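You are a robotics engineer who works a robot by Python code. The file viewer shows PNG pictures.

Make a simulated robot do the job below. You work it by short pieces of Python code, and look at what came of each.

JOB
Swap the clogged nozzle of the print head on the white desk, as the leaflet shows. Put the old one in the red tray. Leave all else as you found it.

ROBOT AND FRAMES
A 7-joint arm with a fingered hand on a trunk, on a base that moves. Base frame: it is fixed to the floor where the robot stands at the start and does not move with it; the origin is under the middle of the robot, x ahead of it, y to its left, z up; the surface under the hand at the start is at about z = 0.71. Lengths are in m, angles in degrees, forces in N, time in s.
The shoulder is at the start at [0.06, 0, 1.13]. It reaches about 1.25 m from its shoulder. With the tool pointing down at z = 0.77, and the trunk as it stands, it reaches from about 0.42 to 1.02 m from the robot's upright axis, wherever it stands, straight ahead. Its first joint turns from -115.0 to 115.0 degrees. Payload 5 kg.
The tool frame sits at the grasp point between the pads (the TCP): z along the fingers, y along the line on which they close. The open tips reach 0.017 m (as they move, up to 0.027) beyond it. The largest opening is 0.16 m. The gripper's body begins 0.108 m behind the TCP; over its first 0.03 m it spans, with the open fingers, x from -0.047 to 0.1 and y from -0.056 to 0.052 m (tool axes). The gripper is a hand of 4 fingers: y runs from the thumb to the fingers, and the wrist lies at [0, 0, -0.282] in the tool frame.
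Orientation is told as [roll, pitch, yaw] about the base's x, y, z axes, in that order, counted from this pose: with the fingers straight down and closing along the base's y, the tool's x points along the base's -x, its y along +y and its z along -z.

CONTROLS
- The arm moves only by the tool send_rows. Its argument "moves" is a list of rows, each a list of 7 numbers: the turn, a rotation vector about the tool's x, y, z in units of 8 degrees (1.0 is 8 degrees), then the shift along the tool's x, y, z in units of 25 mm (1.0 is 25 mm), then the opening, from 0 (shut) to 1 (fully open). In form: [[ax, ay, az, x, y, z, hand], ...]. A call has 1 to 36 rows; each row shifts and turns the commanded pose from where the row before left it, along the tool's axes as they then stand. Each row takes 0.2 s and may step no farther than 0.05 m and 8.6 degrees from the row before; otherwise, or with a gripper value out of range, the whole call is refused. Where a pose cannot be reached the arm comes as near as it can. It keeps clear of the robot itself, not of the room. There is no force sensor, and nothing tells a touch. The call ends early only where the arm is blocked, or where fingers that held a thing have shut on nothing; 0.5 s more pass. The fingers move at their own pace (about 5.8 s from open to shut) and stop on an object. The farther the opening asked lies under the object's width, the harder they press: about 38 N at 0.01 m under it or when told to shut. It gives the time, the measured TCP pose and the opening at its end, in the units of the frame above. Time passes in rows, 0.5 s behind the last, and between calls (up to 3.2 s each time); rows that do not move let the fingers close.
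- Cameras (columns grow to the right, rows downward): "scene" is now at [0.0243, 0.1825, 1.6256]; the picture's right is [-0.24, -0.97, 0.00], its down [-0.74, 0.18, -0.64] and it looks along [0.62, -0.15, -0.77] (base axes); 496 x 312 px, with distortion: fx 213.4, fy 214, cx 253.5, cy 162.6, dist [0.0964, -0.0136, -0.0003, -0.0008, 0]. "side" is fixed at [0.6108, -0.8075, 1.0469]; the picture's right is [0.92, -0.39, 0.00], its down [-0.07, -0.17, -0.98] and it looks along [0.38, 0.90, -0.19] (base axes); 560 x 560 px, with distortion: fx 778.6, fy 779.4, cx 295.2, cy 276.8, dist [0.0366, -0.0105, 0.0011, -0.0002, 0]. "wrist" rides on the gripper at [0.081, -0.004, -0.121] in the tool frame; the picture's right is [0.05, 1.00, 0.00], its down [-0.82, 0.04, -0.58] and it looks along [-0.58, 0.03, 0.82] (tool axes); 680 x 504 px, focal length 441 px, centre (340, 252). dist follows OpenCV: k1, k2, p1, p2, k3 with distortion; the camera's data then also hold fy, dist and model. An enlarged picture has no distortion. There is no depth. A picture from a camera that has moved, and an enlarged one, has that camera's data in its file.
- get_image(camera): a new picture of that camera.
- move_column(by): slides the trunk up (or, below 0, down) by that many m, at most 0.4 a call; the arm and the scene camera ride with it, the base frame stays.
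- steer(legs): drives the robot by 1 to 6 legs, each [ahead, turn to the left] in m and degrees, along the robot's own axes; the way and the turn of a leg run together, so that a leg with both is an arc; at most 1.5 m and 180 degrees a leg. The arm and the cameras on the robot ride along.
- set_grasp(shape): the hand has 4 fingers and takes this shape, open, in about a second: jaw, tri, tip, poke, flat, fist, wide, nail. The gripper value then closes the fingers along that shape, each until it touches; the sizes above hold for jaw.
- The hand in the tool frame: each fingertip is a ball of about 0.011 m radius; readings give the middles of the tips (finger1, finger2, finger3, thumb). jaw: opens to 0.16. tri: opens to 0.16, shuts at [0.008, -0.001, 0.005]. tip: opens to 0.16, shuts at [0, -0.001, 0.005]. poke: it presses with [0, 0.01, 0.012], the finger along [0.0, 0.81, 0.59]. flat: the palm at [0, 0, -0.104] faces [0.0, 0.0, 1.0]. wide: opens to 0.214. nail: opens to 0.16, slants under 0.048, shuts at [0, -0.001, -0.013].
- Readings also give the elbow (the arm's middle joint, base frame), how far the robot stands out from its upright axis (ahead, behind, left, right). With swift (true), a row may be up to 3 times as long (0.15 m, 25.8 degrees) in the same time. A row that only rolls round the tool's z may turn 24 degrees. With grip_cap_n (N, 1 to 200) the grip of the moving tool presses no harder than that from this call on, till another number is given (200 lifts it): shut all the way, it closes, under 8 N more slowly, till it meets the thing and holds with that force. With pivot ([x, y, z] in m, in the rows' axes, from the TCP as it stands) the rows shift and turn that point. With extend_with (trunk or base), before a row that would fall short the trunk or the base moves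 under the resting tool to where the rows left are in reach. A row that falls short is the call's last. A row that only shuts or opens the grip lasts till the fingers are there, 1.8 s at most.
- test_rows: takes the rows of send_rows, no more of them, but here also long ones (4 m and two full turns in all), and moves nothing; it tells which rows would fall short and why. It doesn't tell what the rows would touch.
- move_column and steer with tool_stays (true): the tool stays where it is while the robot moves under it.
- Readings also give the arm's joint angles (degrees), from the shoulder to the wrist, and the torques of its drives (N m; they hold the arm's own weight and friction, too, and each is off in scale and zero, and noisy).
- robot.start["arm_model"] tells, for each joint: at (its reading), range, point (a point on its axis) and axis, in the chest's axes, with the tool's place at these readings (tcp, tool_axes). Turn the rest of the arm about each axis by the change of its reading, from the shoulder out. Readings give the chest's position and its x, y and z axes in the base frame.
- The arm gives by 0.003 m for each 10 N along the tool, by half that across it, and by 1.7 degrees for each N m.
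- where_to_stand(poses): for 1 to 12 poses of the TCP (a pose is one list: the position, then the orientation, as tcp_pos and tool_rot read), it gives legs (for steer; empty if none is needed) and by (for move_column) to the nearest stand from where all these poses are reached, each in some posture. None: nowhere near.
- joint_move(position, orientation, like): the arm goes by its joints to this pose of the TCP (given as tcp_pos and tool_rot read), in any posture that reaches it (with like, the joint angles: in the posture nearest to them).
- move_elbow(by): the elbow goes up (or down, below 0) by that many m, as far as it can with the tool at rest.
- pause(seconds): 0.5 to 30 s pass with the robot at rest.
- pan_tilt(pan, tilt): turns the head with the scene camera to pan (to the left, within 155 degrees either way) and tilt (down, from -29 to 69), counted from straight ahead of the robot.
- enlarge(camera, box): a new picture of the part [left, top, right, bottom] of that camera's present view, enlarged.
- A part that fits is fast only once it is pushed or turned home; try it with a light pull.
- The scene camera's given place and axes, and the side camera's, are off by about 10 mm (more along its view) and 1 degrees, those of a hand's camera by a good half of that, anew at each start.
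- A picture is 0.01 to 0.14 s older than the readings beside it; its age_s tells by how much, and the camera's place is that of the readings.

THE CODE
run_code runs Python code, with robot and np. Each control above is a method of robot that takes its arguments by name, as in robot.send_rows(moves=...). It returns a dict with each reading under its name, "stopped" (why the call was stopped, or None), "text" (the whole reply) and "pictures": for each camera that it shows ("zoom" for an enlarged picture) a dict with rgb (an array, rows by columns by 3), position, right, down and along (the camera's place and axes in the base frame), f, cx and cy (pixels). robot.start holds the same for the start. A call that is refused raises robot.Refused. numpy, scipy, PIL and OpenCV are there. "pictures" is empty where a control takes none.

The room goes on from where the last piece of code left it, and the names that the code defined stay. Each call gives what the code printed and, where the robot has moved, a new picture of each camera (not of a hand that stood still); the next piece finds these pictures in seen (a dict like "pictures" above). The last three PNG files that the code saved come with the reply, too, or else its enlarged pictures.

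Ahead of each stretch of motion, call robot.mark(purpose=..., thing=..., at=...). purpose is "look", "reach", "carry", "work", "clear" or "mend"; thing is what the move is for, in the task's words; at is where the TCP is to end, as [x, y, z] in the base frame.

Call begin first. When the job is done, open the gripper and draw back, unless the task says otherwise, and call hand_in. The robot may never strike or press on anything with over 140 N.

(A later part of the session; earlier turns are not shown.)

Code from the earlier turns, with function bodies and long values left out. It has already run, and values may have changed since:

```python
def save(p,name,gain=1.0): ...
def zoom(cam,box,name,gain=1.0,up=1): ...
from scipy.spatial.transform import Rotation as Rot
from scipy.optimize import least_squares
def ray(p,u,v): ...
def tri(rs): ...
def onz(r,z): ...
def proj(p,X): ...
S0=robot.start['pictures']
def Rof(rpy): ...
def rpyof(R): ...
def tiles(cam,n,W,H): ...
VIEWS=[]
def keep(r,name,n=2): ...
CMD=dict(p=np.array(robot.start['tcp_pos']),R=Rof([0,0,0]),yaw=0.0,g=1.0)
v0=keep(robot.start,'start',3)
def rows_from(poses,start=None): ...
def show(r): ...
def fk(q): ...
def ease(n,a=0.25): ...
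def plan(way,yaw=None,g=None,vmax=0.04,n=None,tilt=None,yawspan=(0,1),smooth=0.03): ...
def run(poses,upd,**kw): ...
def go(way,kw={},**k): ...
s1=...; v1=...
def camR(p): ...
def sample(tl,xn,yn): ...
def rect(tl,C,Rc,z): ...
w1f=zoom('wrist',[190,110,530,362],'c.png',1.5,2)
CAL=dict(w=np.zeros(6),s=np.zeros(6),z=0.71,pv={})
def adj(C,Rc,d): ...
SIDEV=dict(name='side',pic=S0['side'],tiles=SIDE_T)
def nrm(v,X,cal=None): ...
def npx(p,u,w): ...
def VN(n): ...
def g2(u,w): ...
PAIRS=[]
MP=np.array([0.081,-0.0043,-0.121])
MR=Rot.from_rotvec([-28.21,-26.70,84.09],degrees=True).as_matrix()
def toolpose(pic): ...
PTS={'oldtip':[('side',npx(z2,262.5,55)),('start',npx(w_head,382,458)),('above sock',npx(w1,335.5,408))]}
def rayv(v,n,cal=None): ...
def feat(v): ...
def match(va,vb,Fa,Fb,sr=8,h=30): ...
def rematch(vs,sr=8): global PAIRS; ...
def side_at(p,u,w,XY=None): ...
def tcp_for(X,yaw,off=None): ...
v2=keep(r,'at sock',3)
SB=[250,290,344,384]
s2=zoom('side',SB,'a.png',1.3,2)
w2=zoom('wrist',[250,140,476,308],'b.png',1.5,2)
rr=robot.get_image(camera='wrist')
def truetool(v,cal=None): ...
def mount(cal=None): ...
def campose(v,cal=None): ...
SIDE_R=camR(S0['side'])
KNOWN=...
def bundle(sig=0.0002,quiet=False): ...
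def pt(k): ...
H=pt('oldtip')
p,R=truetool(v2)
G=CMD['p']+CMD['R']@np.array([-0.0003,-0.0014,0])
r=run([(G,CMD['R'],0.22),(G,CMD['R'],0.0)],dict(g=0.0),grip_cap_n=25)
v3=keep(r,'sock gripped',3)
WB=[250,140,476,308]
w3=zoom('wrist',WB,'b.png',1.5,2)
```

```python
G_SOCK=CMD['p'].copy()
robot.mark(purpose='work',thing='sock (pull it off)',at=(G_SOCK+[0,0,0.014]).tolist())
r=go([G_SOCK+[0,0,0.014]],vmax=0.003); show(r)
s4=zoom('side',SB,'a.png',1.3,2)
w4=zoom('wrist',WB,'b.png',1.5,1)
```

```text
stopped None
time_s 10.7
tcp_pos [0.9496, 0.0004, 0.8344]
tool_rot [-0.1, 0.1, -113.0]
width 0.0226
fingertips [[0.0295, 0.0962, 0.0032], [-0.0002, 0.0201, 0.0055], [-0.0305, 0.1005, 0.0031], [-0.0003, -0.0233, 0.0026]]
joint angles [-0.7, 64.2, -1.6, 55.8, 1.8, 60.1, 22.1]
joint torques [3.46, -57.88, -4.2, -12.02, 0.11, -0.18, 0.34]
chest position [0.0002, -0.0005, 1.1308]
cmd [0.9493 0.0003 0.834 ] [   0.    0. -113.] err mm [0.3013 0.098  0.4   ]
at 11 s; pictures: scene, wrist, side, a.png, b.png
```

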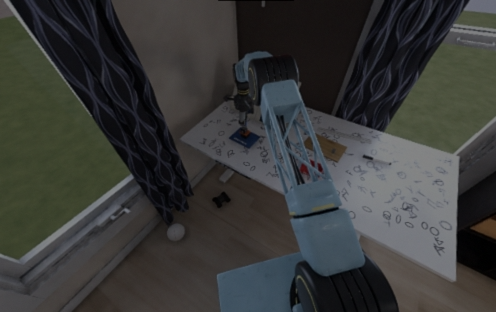

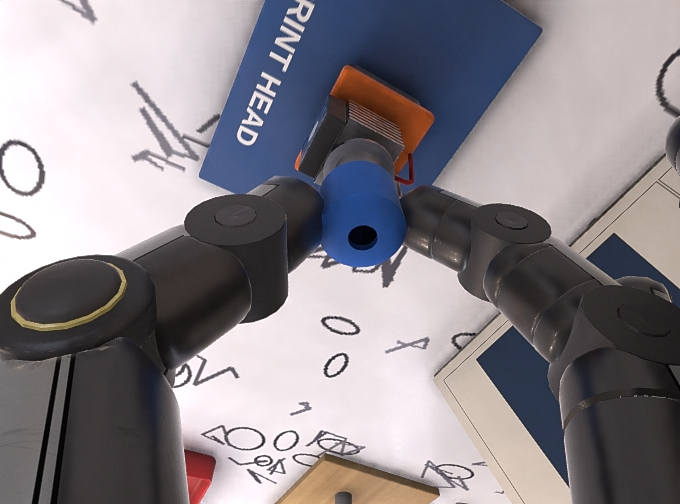

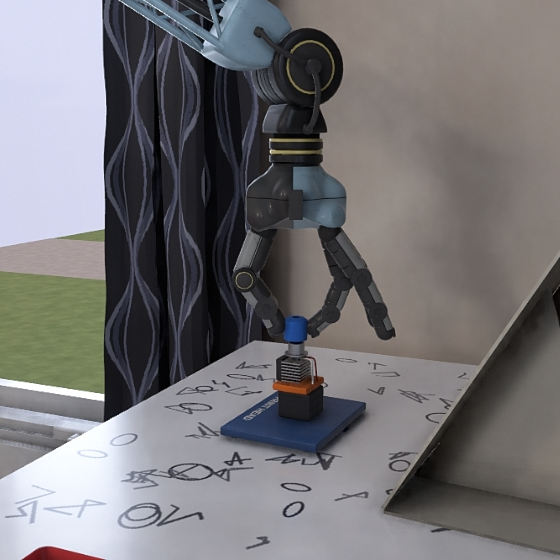

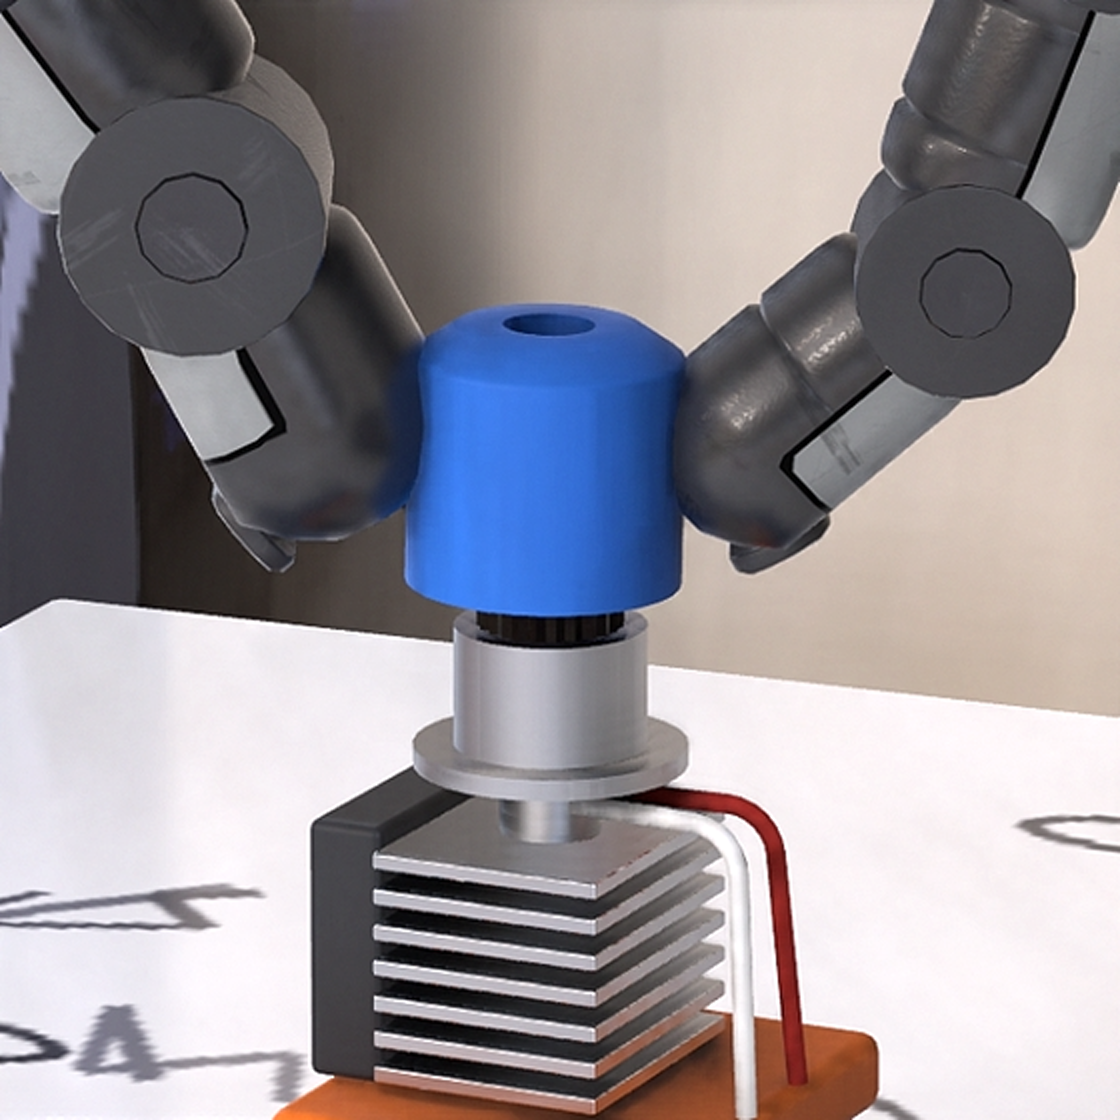

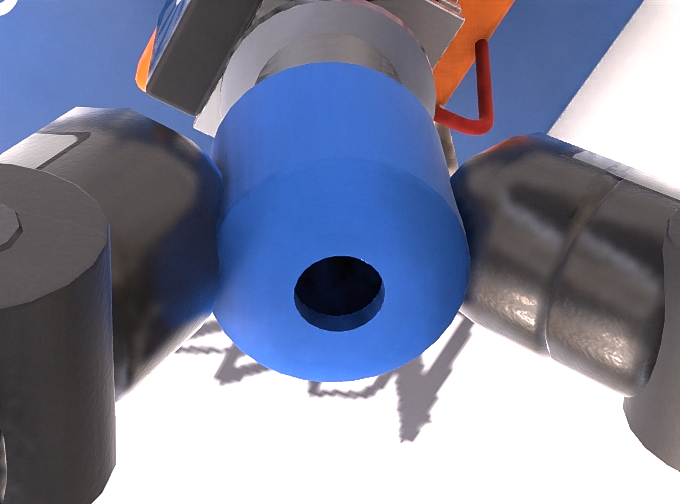

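```python
SP=np.array([0.835,-0.11,0.7328])
robot.mark(purpose='carry',thing='sock (set aside on the desk)',at=SP.tolist())
p=CMD['p']
ps,u=plan([[p[0],p[1],0.880],[SP[0],SP[1],0.84],SP+[0,0,0.008]],yaw=-180,vmax=0.028,yawspan=(0.1,0.85),smooth=0.02)
ps+=[(SP+[0,0,0.003],ps[-1][1],0.0),(SP,ps[-1][1],0.0)]
print(np.array([q[0] for q in ps]))
r=run(ps,u); show(r); v4=keep(r,'sock down',3)
u_,w_=proj(S0['side'],SP+[0,0,-0.005]); print(u_,w_)
SB2=[int(u_-47),int(w_-47),int(u_+47),int(w_+47)]
s5=zoom('side',SB2,'a.png',1.3,2)
s6=zoom('side',SB,'b.png',1.3,2)
w5=zoom('wrist',WB,'c.png',1.5,1)
```

```text
[[ 0.9493  0.0003  0.8415]
 [ 0.9493  0.0003  0.8563]
 [ 0.9437 -0.0051  0.8753]
 [ 0.9257 -0.0225  0.8717]
 [ 0.9078 -0.0397  0.8655]
 [ 0.89   -0.057   0.8592]
 [ 0.8721 -0.0742  0.853 ]
 [ 0.8542 -0.0914  0.8467]
 [ 0.8382 -0.1069  0.8356]
 [ 0.835  -0.11    0.8108]
 [ 0.835  -0.11    0.7852]
 [ 0.835  -0.11    0.7631]
 [ 0.835  -0.11    0.7483]
 [ 0.835  -0.11    0.7408]
 [ 0.835  -0.11    0.7358]
 [ 0.835  -0.11    0.7328]]
stopped None
time_s 14.3
tcp_pos [0.8351, -0.1091, 0.7332]
tool_rot [-0.1, 0.0, -179.8]
width 0.0226
fingertips [[0.0295, 0.0962, 0.0032], [-0.0002, 0.0201, 0.0055], [-0.0305, 0.1005, 0.0031], [-0.0003, -0.0233, 0.0026]]
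joint angles [-0.7, 61.0, -14.2, 80.3, 19.2, 41.1, 68.9]
joint torques [3.27, -52.38, -7.99, -9.08, 0.08, -0.24, 0.22]
chest position [0.0002, -0.0006, 1.1309]
cmd [ 0.835  -0.11    0.7328] [   0.    0. -180.] err mm [0.1 0.9 0.4]
228.780754618561 455.9799141818388
at 14 s; pictures: scene, wrist, side, a.png, b.png, c.png
```

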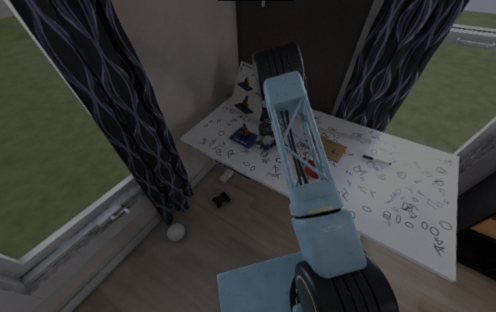

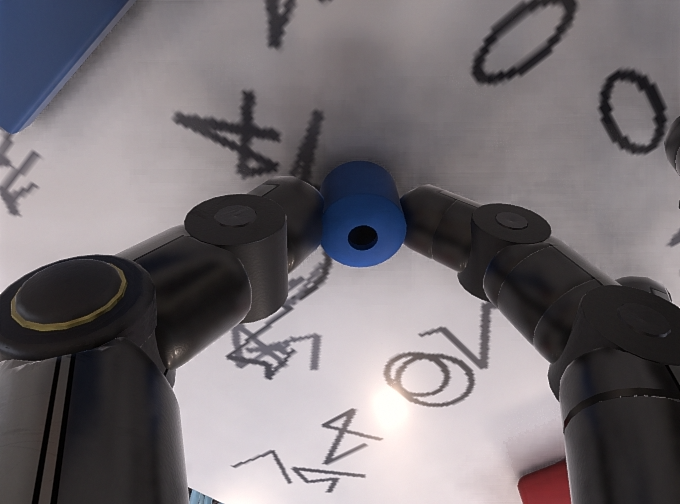

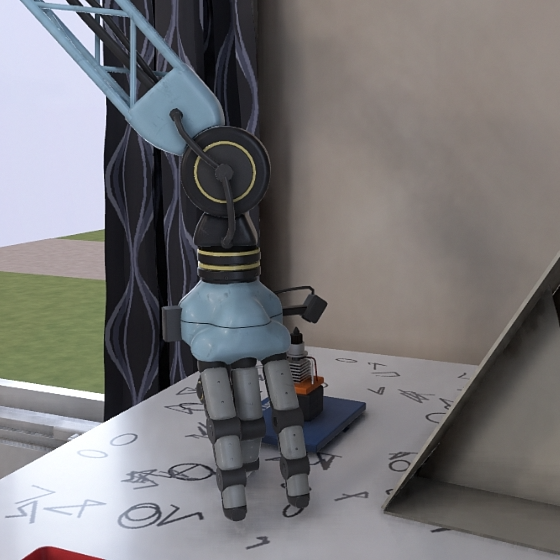

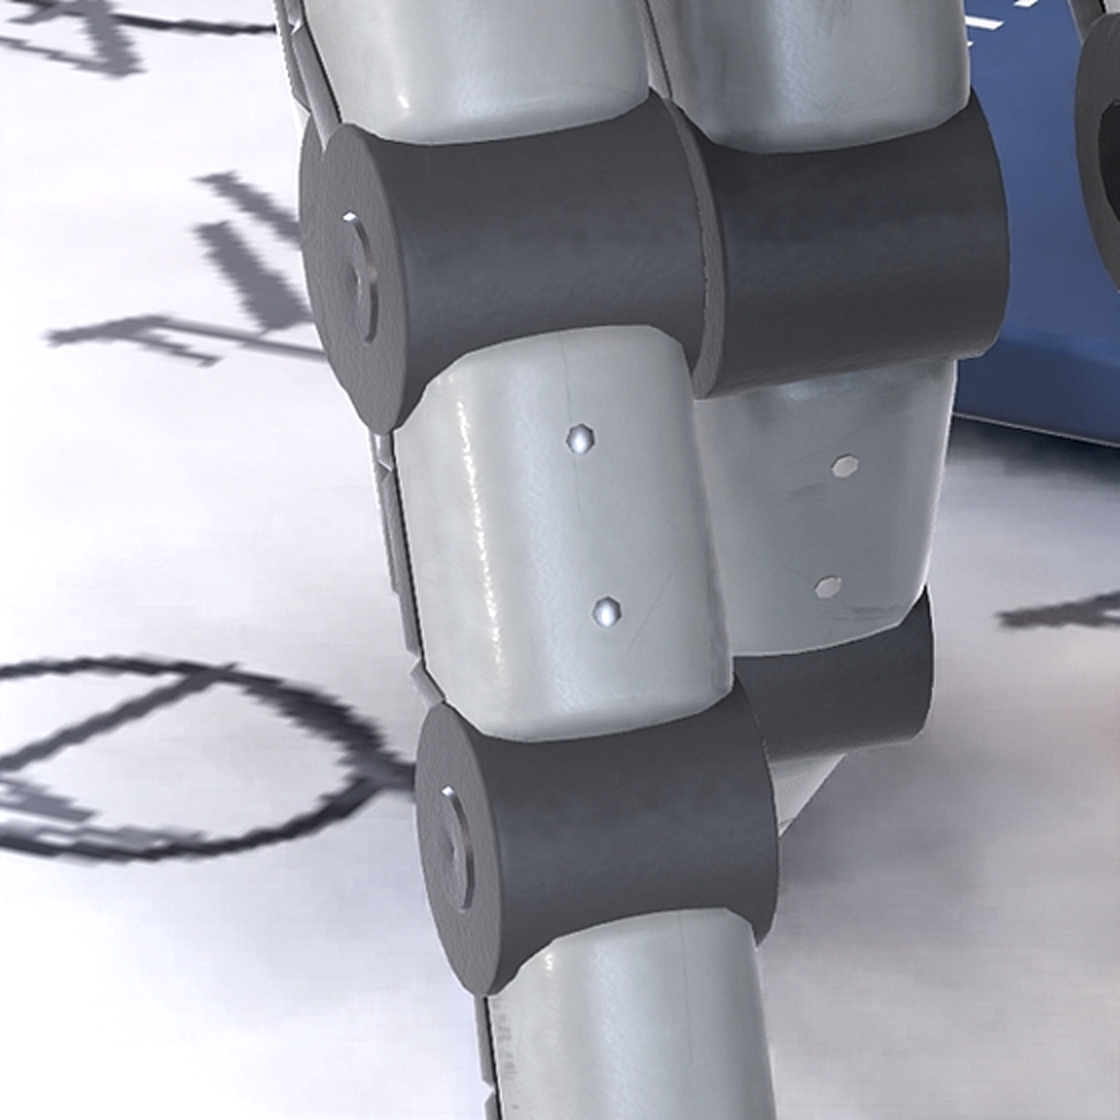

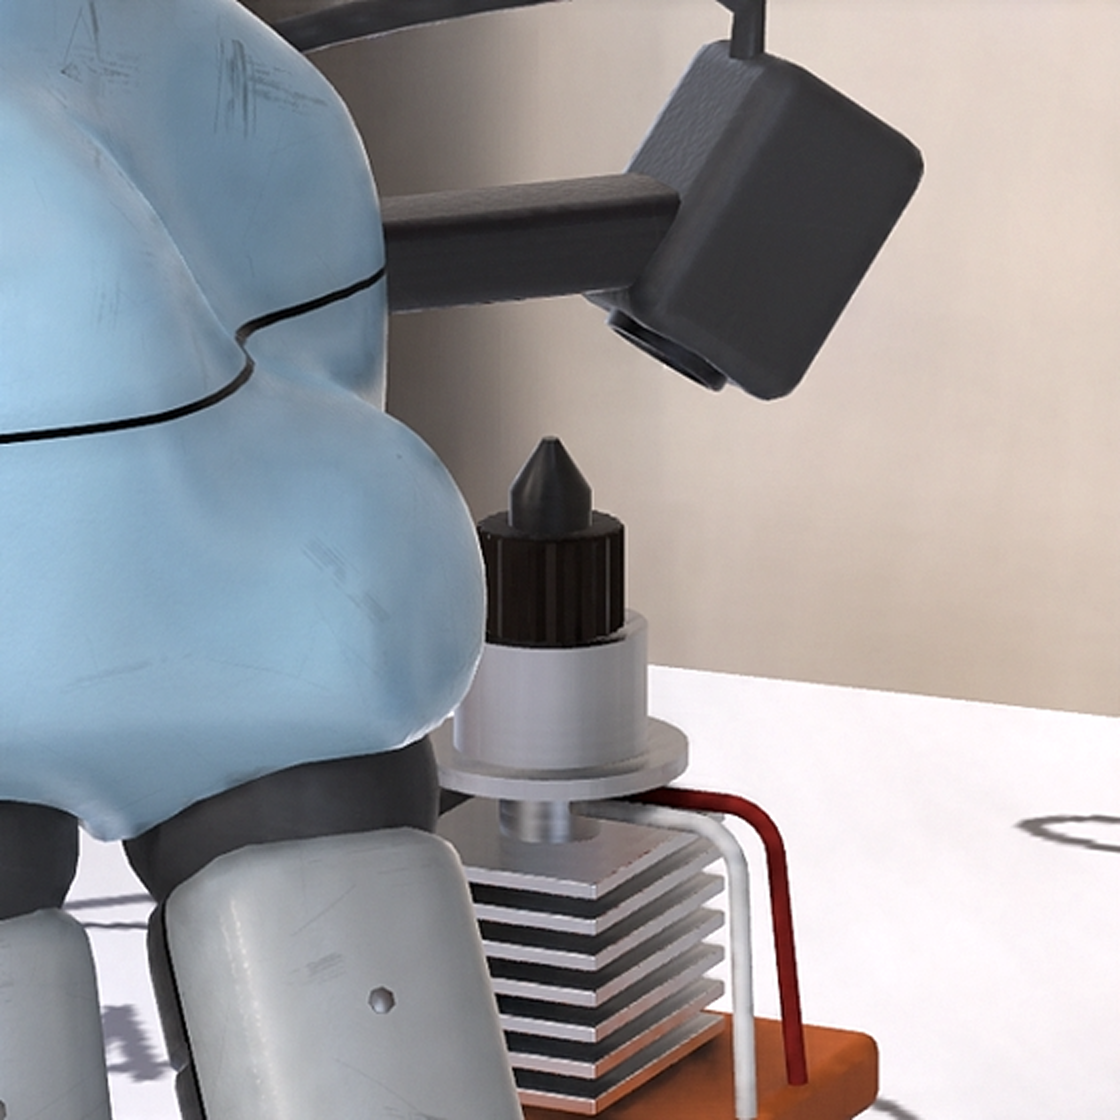

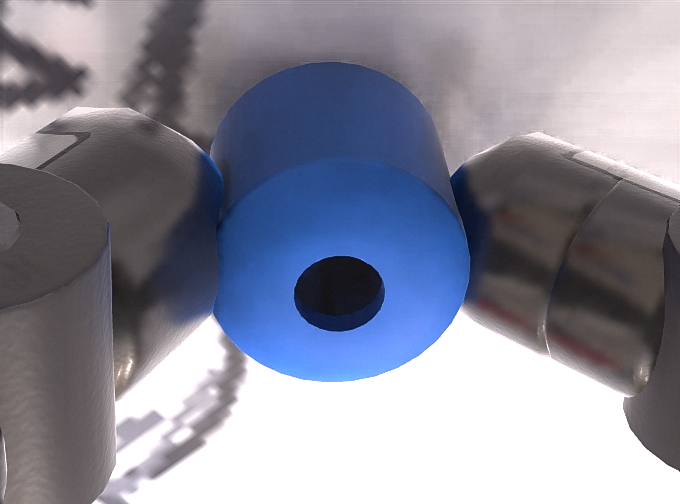

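```python
v3['loose']=2.5
PTS['oldtip'].append(('sock gripped',npx(w3,673/2,642/2)))
for it in range(2):
    rematch([v0,v1,v2,v3,v4,SIDEV],10); bundle(quiet=True)
print([(p[0],p[2],len(p[1])) for p in PAIRS])
H=pt('oldtip')
for v in (v2,v3):
    p,R=truetool(v); print(v['name'],p,'tip in tool mm',R.T@(H-p)*1000)
print(truetool(v4)[0],rpyof(truetool(v4)[1]))
for nme,uv in dict(tip=(550,438),kTopR=(624,524),kBotR=(625,632),blkTopR=(648,630),flangeR=(689,750),neckL=(510,490),neckR=(592,490)).items(): print(nme,side_at(s6,uv[0]/2,uv[1]/2))
print(side_at(s4,476/2,630/2),side_at(s4,453/2,630/2),side_at(s4,413/2,750/2))
```

```text
oldtip [ 0.9495 -0.0003  0.8299] [0.0001, 0.0001, 0.0, 0.0, 0.0]
w [-5.4191  4.8612  9.0733 -1.0428 -7.602   4.9905] +- [0.392  0.3926 0.5229 0.454  1.0261 1.3903] 
s [ 0.497  -2.1424 -1.6049  5.1992 -5.9386 -0.2029] z 0.7114856677700719 0.0006088808817755498 off [ 0.004  -0.1172  0.0255]
 pv start [-0.21 -0.21 -0.19  0.44 -0.57 -0.62]
 pv above sock [ 0.12  0.15  0.19  1.74 -0.49  0.61]
 pv at sock [ 0.17 -0.44 -0.39  1.83  0.89  0.05]
 pv sock gripped [ 0.61  0.45 -1.42  1.21 -0.4  -2.46]
 pv sock down [-0.18  0.41  0.72  1.17  0.26  2.34]
oldtip [ 0.9495 -0.0003  0.8299] [0.0001, 0.0001, 0.0, 0.0, 0.0]
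w [-5.3797  4.8569  9.062  -1.0516 -7.7     4.9887] +- [0.3914 0.3933 0.5232 0.4568 1.0257 1.3898] 
s [ 0.5283 -2.1763 -1.662   5.1651 -5.9428 -0.2001] z 0.7114759108486497 0.0006096363547082482 off [ 0.006  -0.1187  0.0211]
 pv start [-0.21 -0.21 -0.19  0.45 -0.6  -0.63]
 pv above sock [ 0.13  0.16  0.21  1.74 -0.57  0.65]
 pv at sock [ 0.17 -0.44 -0.4   1.79  0.84  0.06]
 pv sock gripped [ 0.61  0.46 -1.39  1.24 -0.52 -2.39]
 pv sock down [-0.19  0.4   0.7   1.44  0.3   2.24]
[('start', 'above sock', 109), ('start', 'at sock', 92), ('start', 'sock gripped', 87), ('start', 'sock down', 47), ('start', 'side', 158), ('above sock', 'at sock', 97), ('above sock', 'sock gripped', 92), ('above sock', 'sock down', 8), ('above sock', 'side', 49), ('at sock', 'sock gripped', 93), ('at sock', 'sock down', 5), ('at sock', 'side', 35), ('sock gripped', 'sock down', 3), ('sock gripped', 'side', 32), ('sock down', 'side', 43)]
at sock [ 0.9509 -0.0005  0.8196] tip in tool mm [ -0.3316  -1.3238 -10.2261]
sock gripped [0.9499 0.0006 0.8186] tip in tool mm [ -1.033    0.0509 -11.2191]
[ 0.8348 -0.1097  0.7335] [  -0.0825   -0.017  -179.8717]
tip (-0.07, 0.8301)
kTopR (7.13, 0.8214)
kBotR (7.24, 0.8106)
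blkTopR (9.48, 0.8108)
flangeR (13.51, 0.7987)
neckL (-3.97, 0.8249)
neckR (4.01, 0.8249)
(-7.31, 0.8108) (-9.55, 0.8108) (-13.5, 0.7987)
at 14 s; pictures: none, as the robot has not moved
```

```python
SP=CMD['p']+[0,0,-0.002]
robot.mark(purpose='carry',thing='sock (set aside on the desk)',at=SP.tolist())
r=run([(SP,CMD['R'],0.0),(SP,CMD['R'],0.27)],dict(g=0.27))
w6=zoom('wrist',WB,'c.png',1.5,1)
PIN=np.array([0,0.0003,0])
G=tcp_for([H[0],H[1],0.8252],-250)
robot.mark(purpose='reach',thing='clogged nozzle',at=G.tolist())
ps,u=plan([[SP[0],SP[1],0.86],[G[0],G[1],0.875],G+[0,0,0.004]],yaw=-250,g=0.21,vmax=0.03,yawspan=(0.15,0.85),smooth=0.03)
ps=[(p,R,0.27 if i<5 else g) for i,(p,R,g) in enumerate(ps)]+[(G,ps[-1][1],0.21)]
print(np.array([q[0] for q in ps]))
t=robot.test_rows(moves=rows_from(ps))['text']; print(t)
if t.startswith('every'):
    r=run(ps,u); show(r); v5=keep(r,'at old',3)
    s7=zoom('side',SB,'a.png',1.3,2); w7=zoom('wrist',WB,'b.png',1.8,2)
```

```text
[[ 0.835  -0.11    0.738 ]
 [ 0.835  -0.11    0.7521]
 [ 0.835  -0.11    0.7729]
 [ 0.835  -0.11    0.7985]
 [ 0.835  -0.11    0.824 ]
 [ 0.8381 -0.107   0.8488]
 [ 0.8532 -0.0926  0.8621]
 [ 0.8715 -0.0751  0.8648]
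 [ 0.8899 -0.0575  0.8672]
 [ 0.9083 -0.0399  0.8696]
 [ 0.9267 -0.0224  0.872 ]
 [ 0.9447 -0.0052  0.8689]
 [ 0.9498 -0.0002  0.8505]
 [ 0.9498 -0.0002  0.8364]
 [ 0.9498 -0.0002  0.8292]
 [ 0.9498 -0.0002  0.8252]]
every row is in reach
fingertips at the last pose, as now bent (base frame): [[0.845, -0.07, 0.839], [0.92, -0.011, 0.818], [0.823, -0.014, 0.839], [0.982, 0.012, 0.821]]
stopped None
time_s 19.7
tcp_pos [0.9505, 0.0001, 0.8264]
tool_rot [-0.2, -0.1, 110.1]
width 0.0333
fingertips [[0.0304, 0.1185, -0.0087], [0.0, 0.0272, 0.0069], [-0.0299, 0.1224, -0.0124], [0.0002, -0.0288, 0.0043]]
joint angles [-13.4, 68.3, -31.3, 55.5, 32.7, 63.5, 144.7]
joint torques [2.6, -57.13, -9.9, -9.68, 0.15, -0.18, 0.21]
chest position [0.0002, -0.0005, 1.1309]
cmd [ 0.9498 -0.0002  0.8252] [  0.   0. 110.] err mm [0.6727 0.3351 1.2   ]
at 20 s; pictures: scene, wrist, side, c.png, a.png, b.png
```

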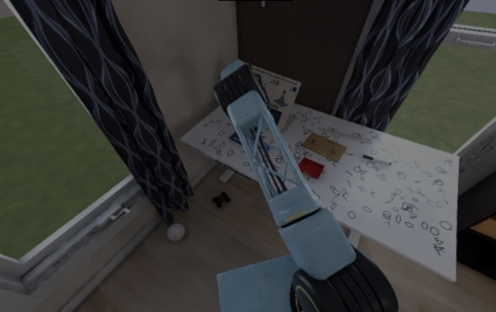

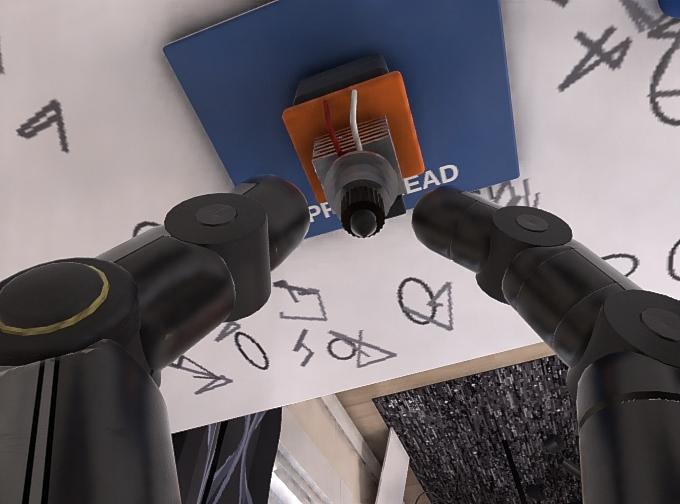

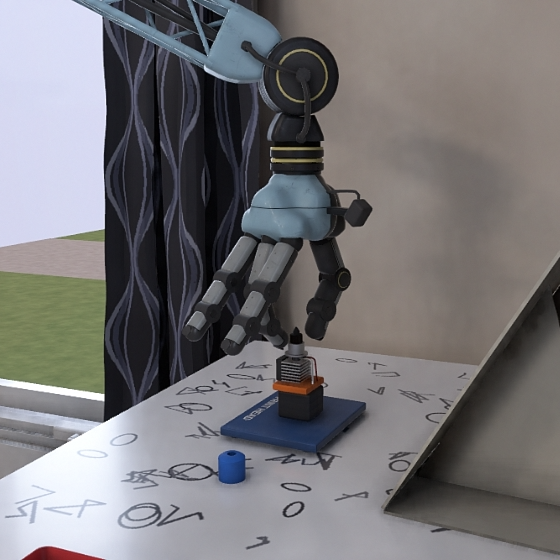

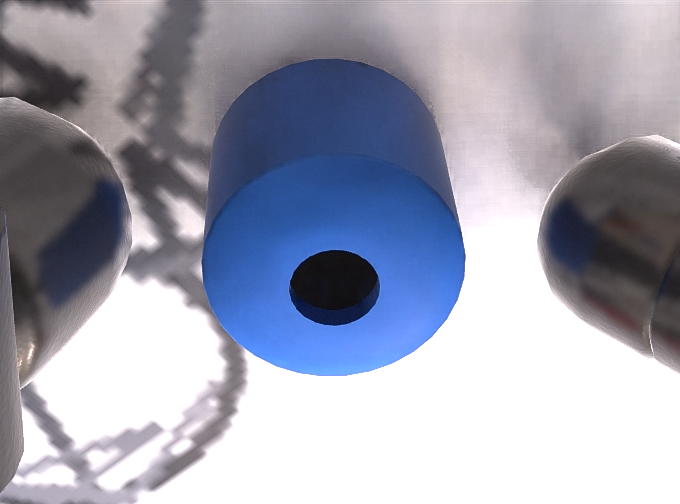

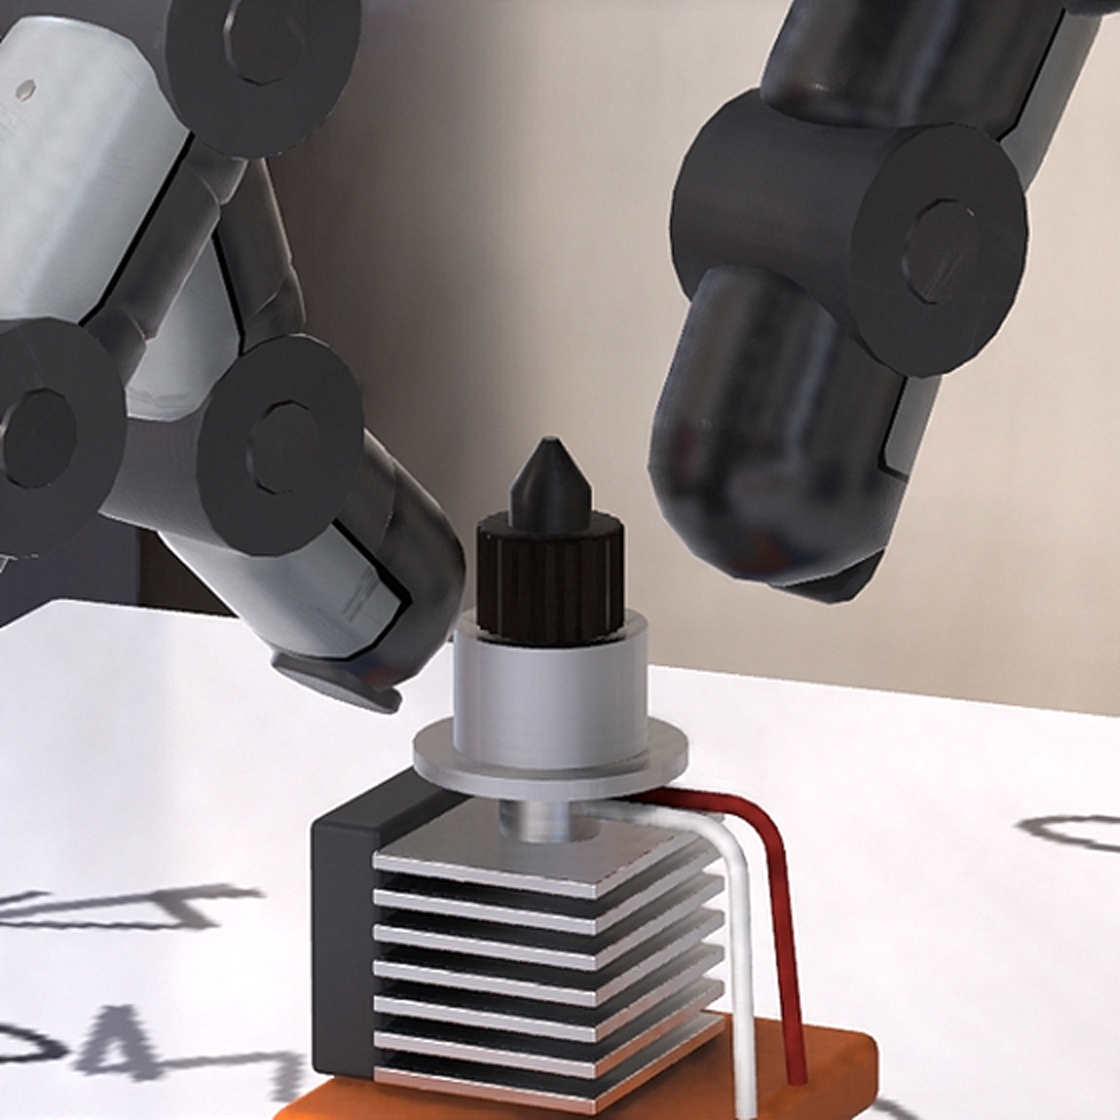

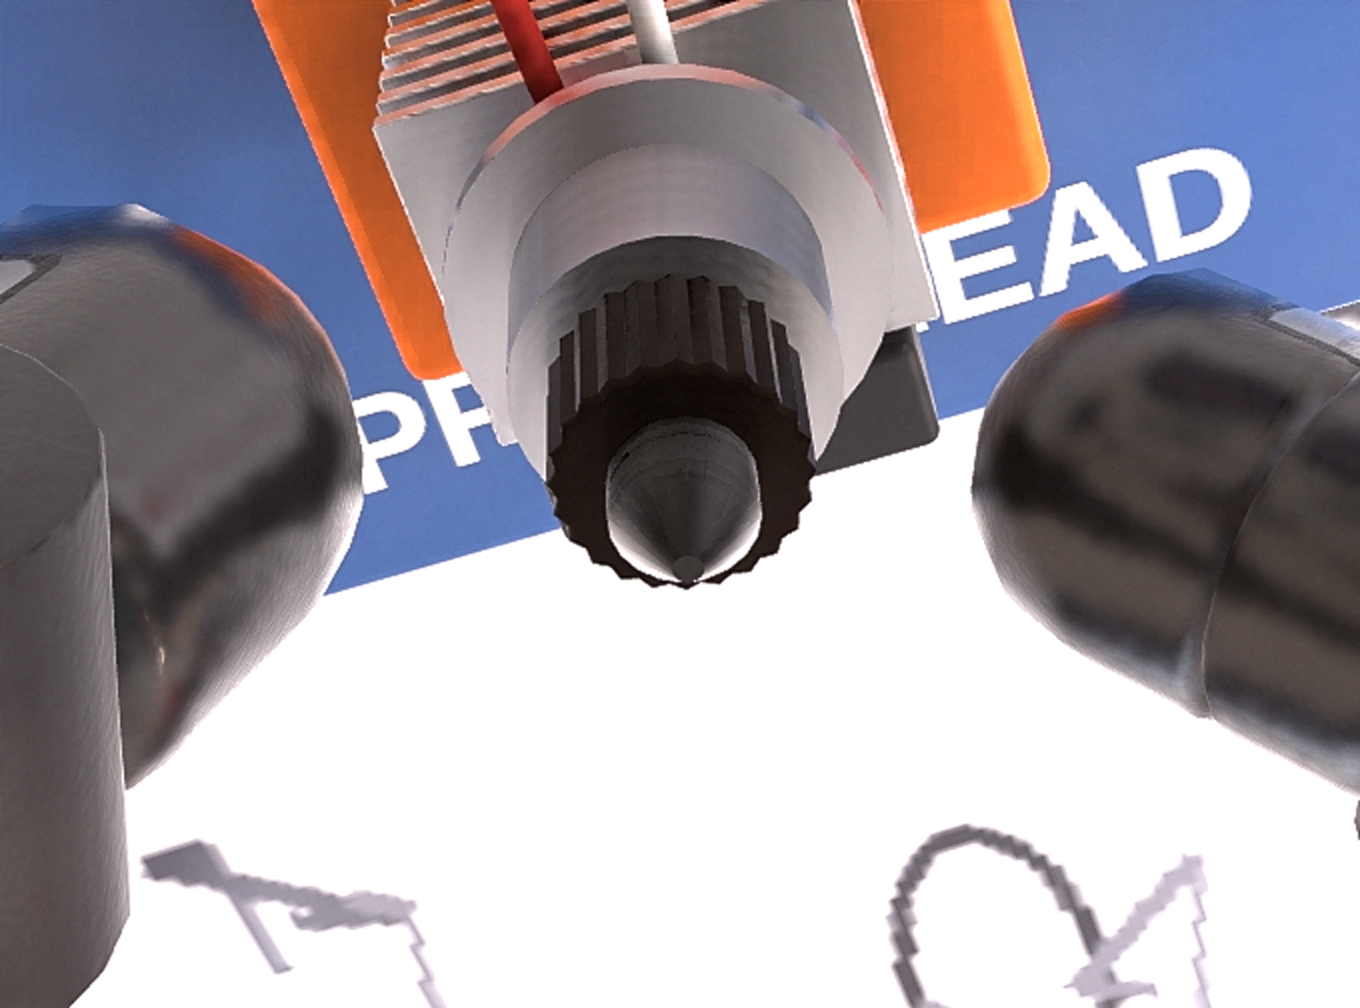

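```python
PTS['oldtip'].append(('at old',npx(w7,687.5/2,568/2)))
for it in range(2):
    rematch([v0,v1,v2,v3,v4,v5,SIDEV],10)
    bundle(quiet=True)
H=pt('oldtip')
for v in (v2,v3,v5):
    p,R=truetool(v); print(v['name'],p,'tip in tool mm',R.T@(H-p)*1000)
def tool_at(pic,u,w,ztool):
    mp,mR=mount(); d=mR@np.r_[npx(pic,u,w),1]; return mp+d*(ztool-mp[2])/d[2]
print('thumb face',tool_at(w7,363/2,470/2,0.004)*1000,'finger face',tool_at(w7,973/2,470/2,0.006)*1000)
s8=zoom('side',SB2,'a.png',1.3,1)
```

```text
oldtip [0.9494 0.0002 0.8299] [0.0001, 0.0001, 0.0, 0.0, 0.0, 0.0001]
w [-5.8858  4.5718  8.8491 -1.2856 -6.5556  3.206 ] +- [0.2616 0.3483 0.4741 0.4193 0.8131 1.0554] 
s [ 1.8867 -2.3023 -1.8455  5.1939 -7.8674 -0.6474] z 0.7114402710422335 0.0005873428488390246 off [ 0.151  -0.1355  0.2352]
 pv start [-0.11 -0.16 -0.25  0.58 -0.46 -0.64]
 pv above sock [ 0.02  0.32  0.09  1.91 -0.65  0.57]
 pv at sock [ 0.1  -0.33 -0.55  1.95  0.76 -0.01]
 pv sock gripped [ 0.53  0.58 -1.54  1.4  -0.61 -2.46]
 pv sock down [-0.62  0.24  0.51  1.33  0.12  2.27]
 pv at old [ 0.46 -0.16  0.43  1.42 -1.41  1.16]
oldtip [0.9494 0.0002 0.8299] [0.0001, 0.0001, 0.0, 0.0, 0.0, 0.0]
w [-5.867   4.583   8.8286 -1.2426 -6.6005  3.2489] +- [0.2613 0.3481 0.4742 0.4187 0.8123 1.0548] 
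s [ 1.8849 -2.334  -1.8936  5.1599 -7.8426 -0.6239] z 0.7114368968563549 0.000587136646596438 off [ 0.1517 -0.1357  0.2354]
 pv start [-0.11 -0.16 -0.25  0.56 -0.48 -0.65]
 pv above sock [ 0.03  0.31  0.09  1.88 -0.66  0.6 ]
 pv at sock [ 0.1  -0.33 -0.55  1.92  0.74  0.02]
 pv sock gripped [ 0.53  0.58 -1.54  1.37 -0.64 -2.42]
 pv sock down [-0.62  0.24  0.5   1.36  0.15  2.27]
 pv at old [ 0.45 -0.16  0.44  1.29 -1.48  1.06]
at sock [ 0.951  -0.0004  0.8197] tip in tool mm [ -0.0245  -1.6897 -10.2223]
sock gripped [0.95   0.0007 0.8187] tip in tool mm [ -0.7309  -0.3078 -11.2074]
at old [ 0.9504 -0.0005  0.8259] tip in tool mm [-1.028   0.7107 -4.0298]
thumb face [ -0.903  -16.2101   4.    ] finger face [-0.5988 16.4714  6.    ]
at 20 s; pictures: a.png
```

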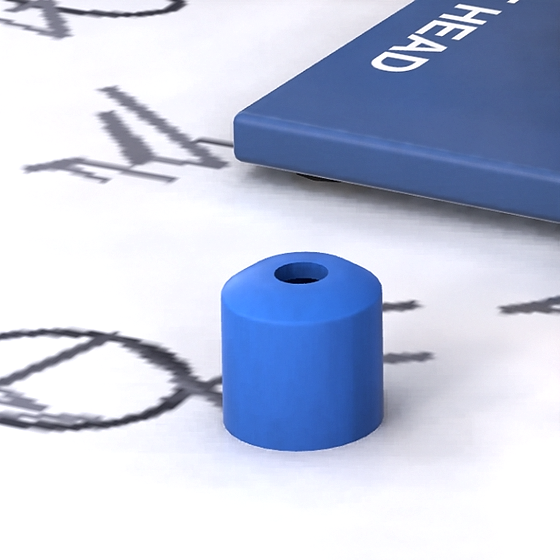

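```python
G=CMD['p']+CMD['R']@np.array([-0.0007,0.0005,0])
robot.mark(purpose='reach',thing='clogged nozzle',at=G.tolist())
r=run([(G,CMD['R'],0.16),(G,CMD['R'],0.0)],dict(g=0.0),grip_cap_n=25); show(r)
s9=zoom('side',SB,'a.png',1.5,2); w9=zoom('wrist',WB,'b.png',1.8,2)
```

```text
stopped None
time_s 22.2
tcp_pos [0.9507, -0.0004, 0.8256]
tool_rot [-0.3, -0.1, 110.1]
width 0.0129
fingertips [[0.0297, 0.108, -0.0012], [-0.0002, 0.0135, 0.0041], [-0.03, 0.1073, -0.0021], [0.0001, -0.0156, 0.0025]]
joint angles [-13.5, 68.2, -31.3, 55.8, 32.7, 63.2, 144.6]
joint torques [3.07, -56.62, -11.46, -10.0, -0.07, 0.64, 0.39]
chest position [0.0006, -0.0005, 1.1308]
cmd [0.9491 0.0003 0.8252] [  0.   0. 110.] err mm [ 1.582  -0.6517  0.4   ]
at 22 s; pictures: scene, wrist, side, a.png, b.png
```

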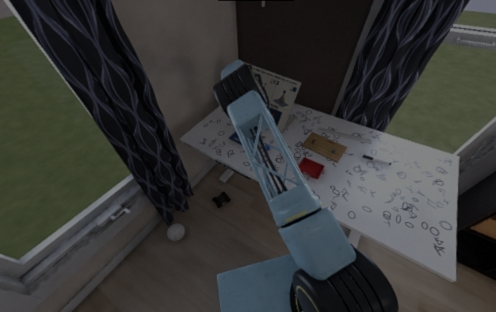

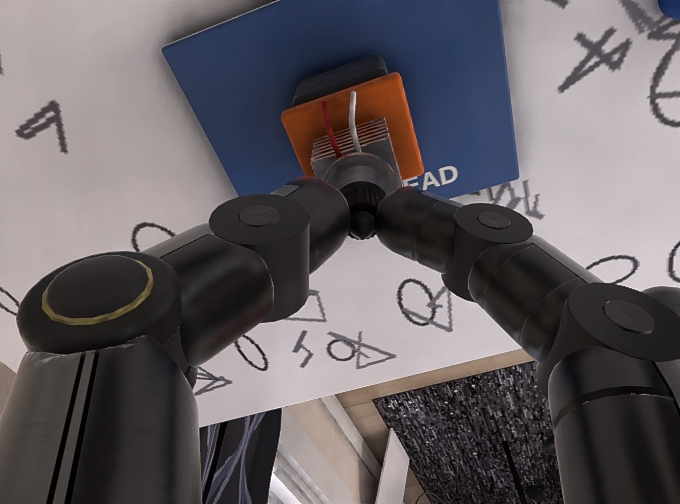

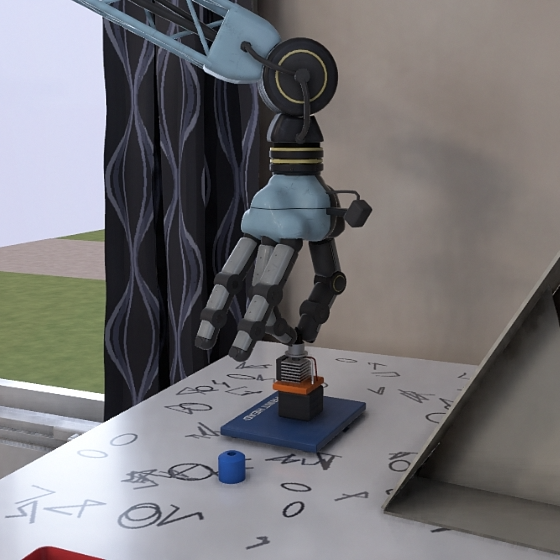

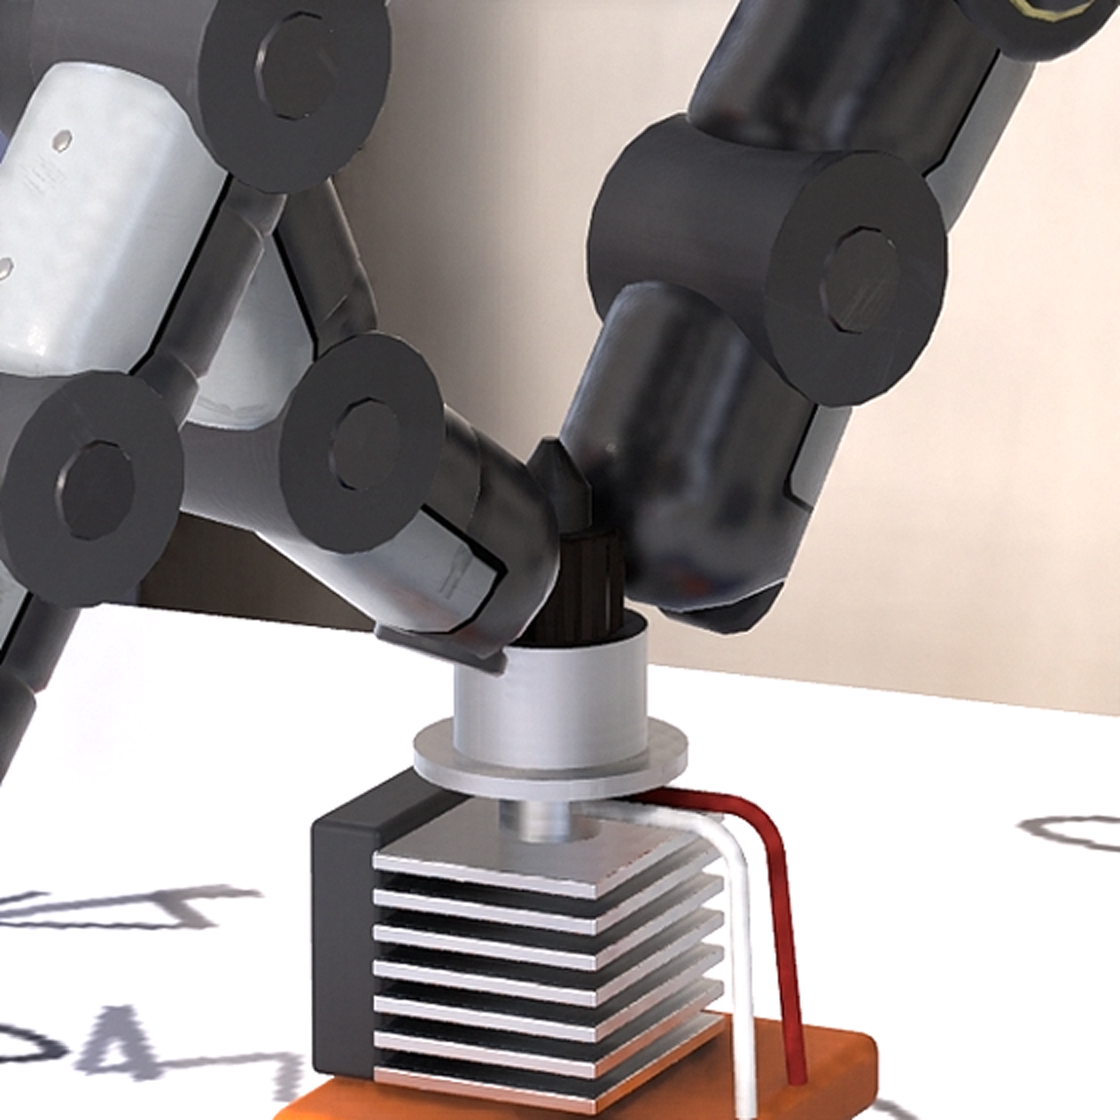

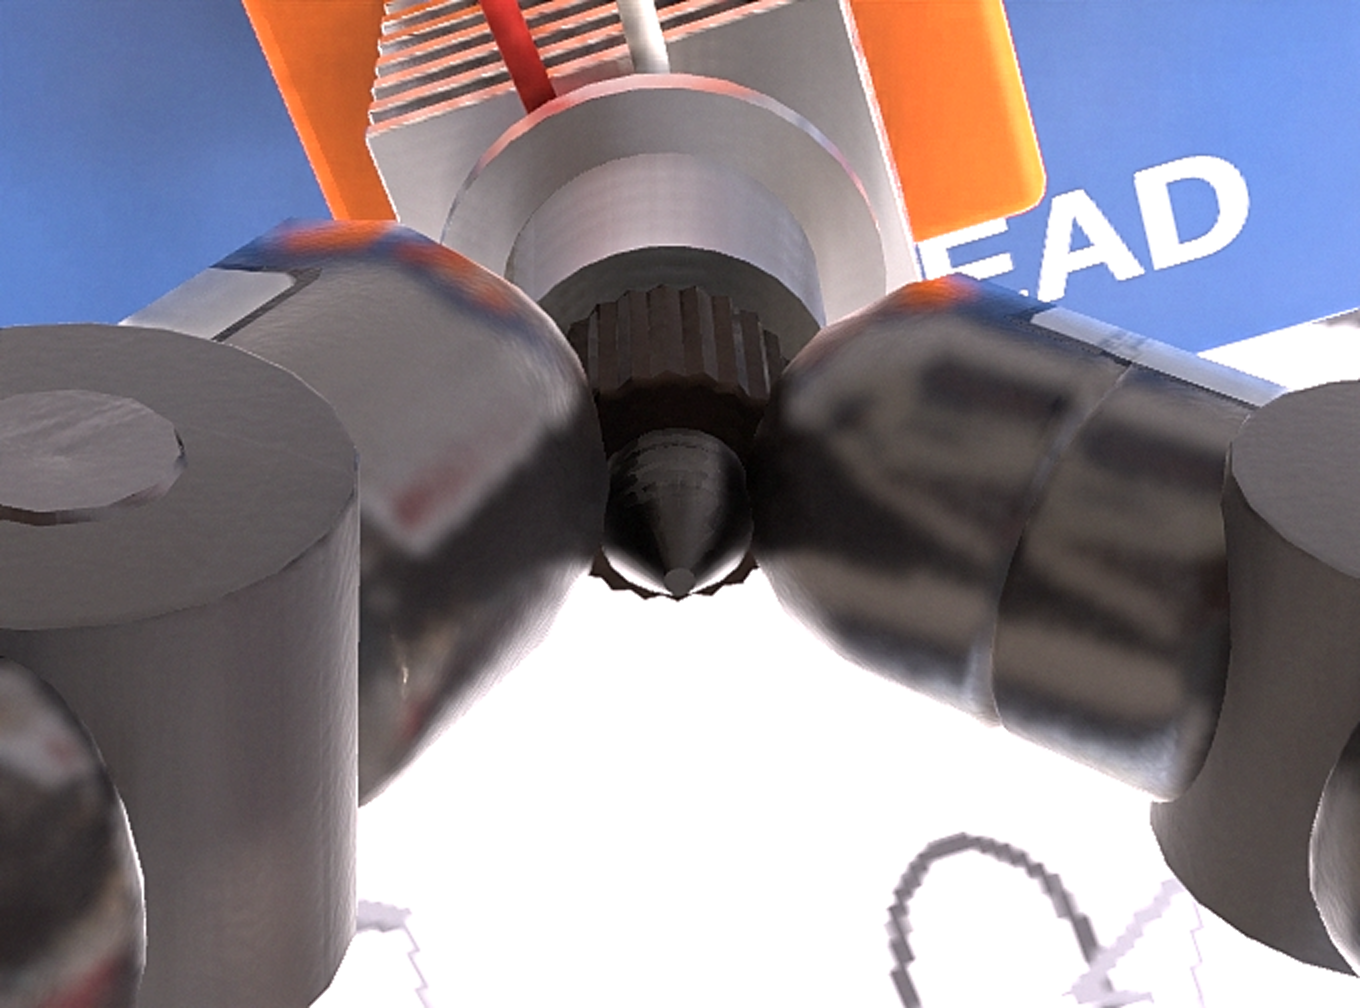

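```python
def roll(yaw,dz=0.0,step=15,g=None,to=None,kw={}):
    """turn about the tool axis (nozzle axis), rising by dz on the way"""
    y0=CMD['yaw']; g=CMD['g'] if g is None else g
    p0=CMD['p']; p1=p0+[0,0,dz] if to is None else np.array(to)
    k=1
    while np.diff(np.r_[0,ease(k,0.15)]).max()*abs(yaw-y0)>step: k+=1
    ps=[(p0+(p1-p0)*s,Rof([0,0,y0+(yaw-y0)*s]),g) for s in ease(k,0.15)]
    kw=dict(kw)
    if step>8.5 and np.linalg.norm(p1-p0)>0: kw['swift']=True
    return run(ps,dict(yaw=yaw,g=g),**kw)
robot.mark(purpose='work',thing='clogged nozzle (unscrew)',at=(CMD['p']+[0,0,0.0004]).tolist())
r=roll(-113,0.0004,step=12); show(r)
s10=zoom('side',SB,'a.png',1.5,2); w10=zoom('wrist',WB,'b.png',1.8,2)
```

```text
stopped None
time_s 25.1
tcp_pos [0.949, 0.0017, 0.8259]
tool_rot [0.1, 0.0, -112.8]
width 0.0127
fingertips [[0.0304, 0.0986, 0.0031], [-0.0001, 0.0137, 0.0045], [-0.03, 0.0942, 0.0051], [0.0001, -0.0156, 0.0025]]
joint angles [-2.3, 64.7, -4.9, 55.9, 5.2, 59.4, 20.4]
joint torques [5.85, -56.84, -5.82, -11.77, -0.4, -0.32, 0.34]
chest position [0.0002, -0.0003, 1.1309]
cmd [0.9491 0.0003 0.8256] [   0.    0. -113.] err mm [-0.118   1.4483  0.3   ]
at 25 s; pictures: scene, wrist, side, a.png, b.png
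```

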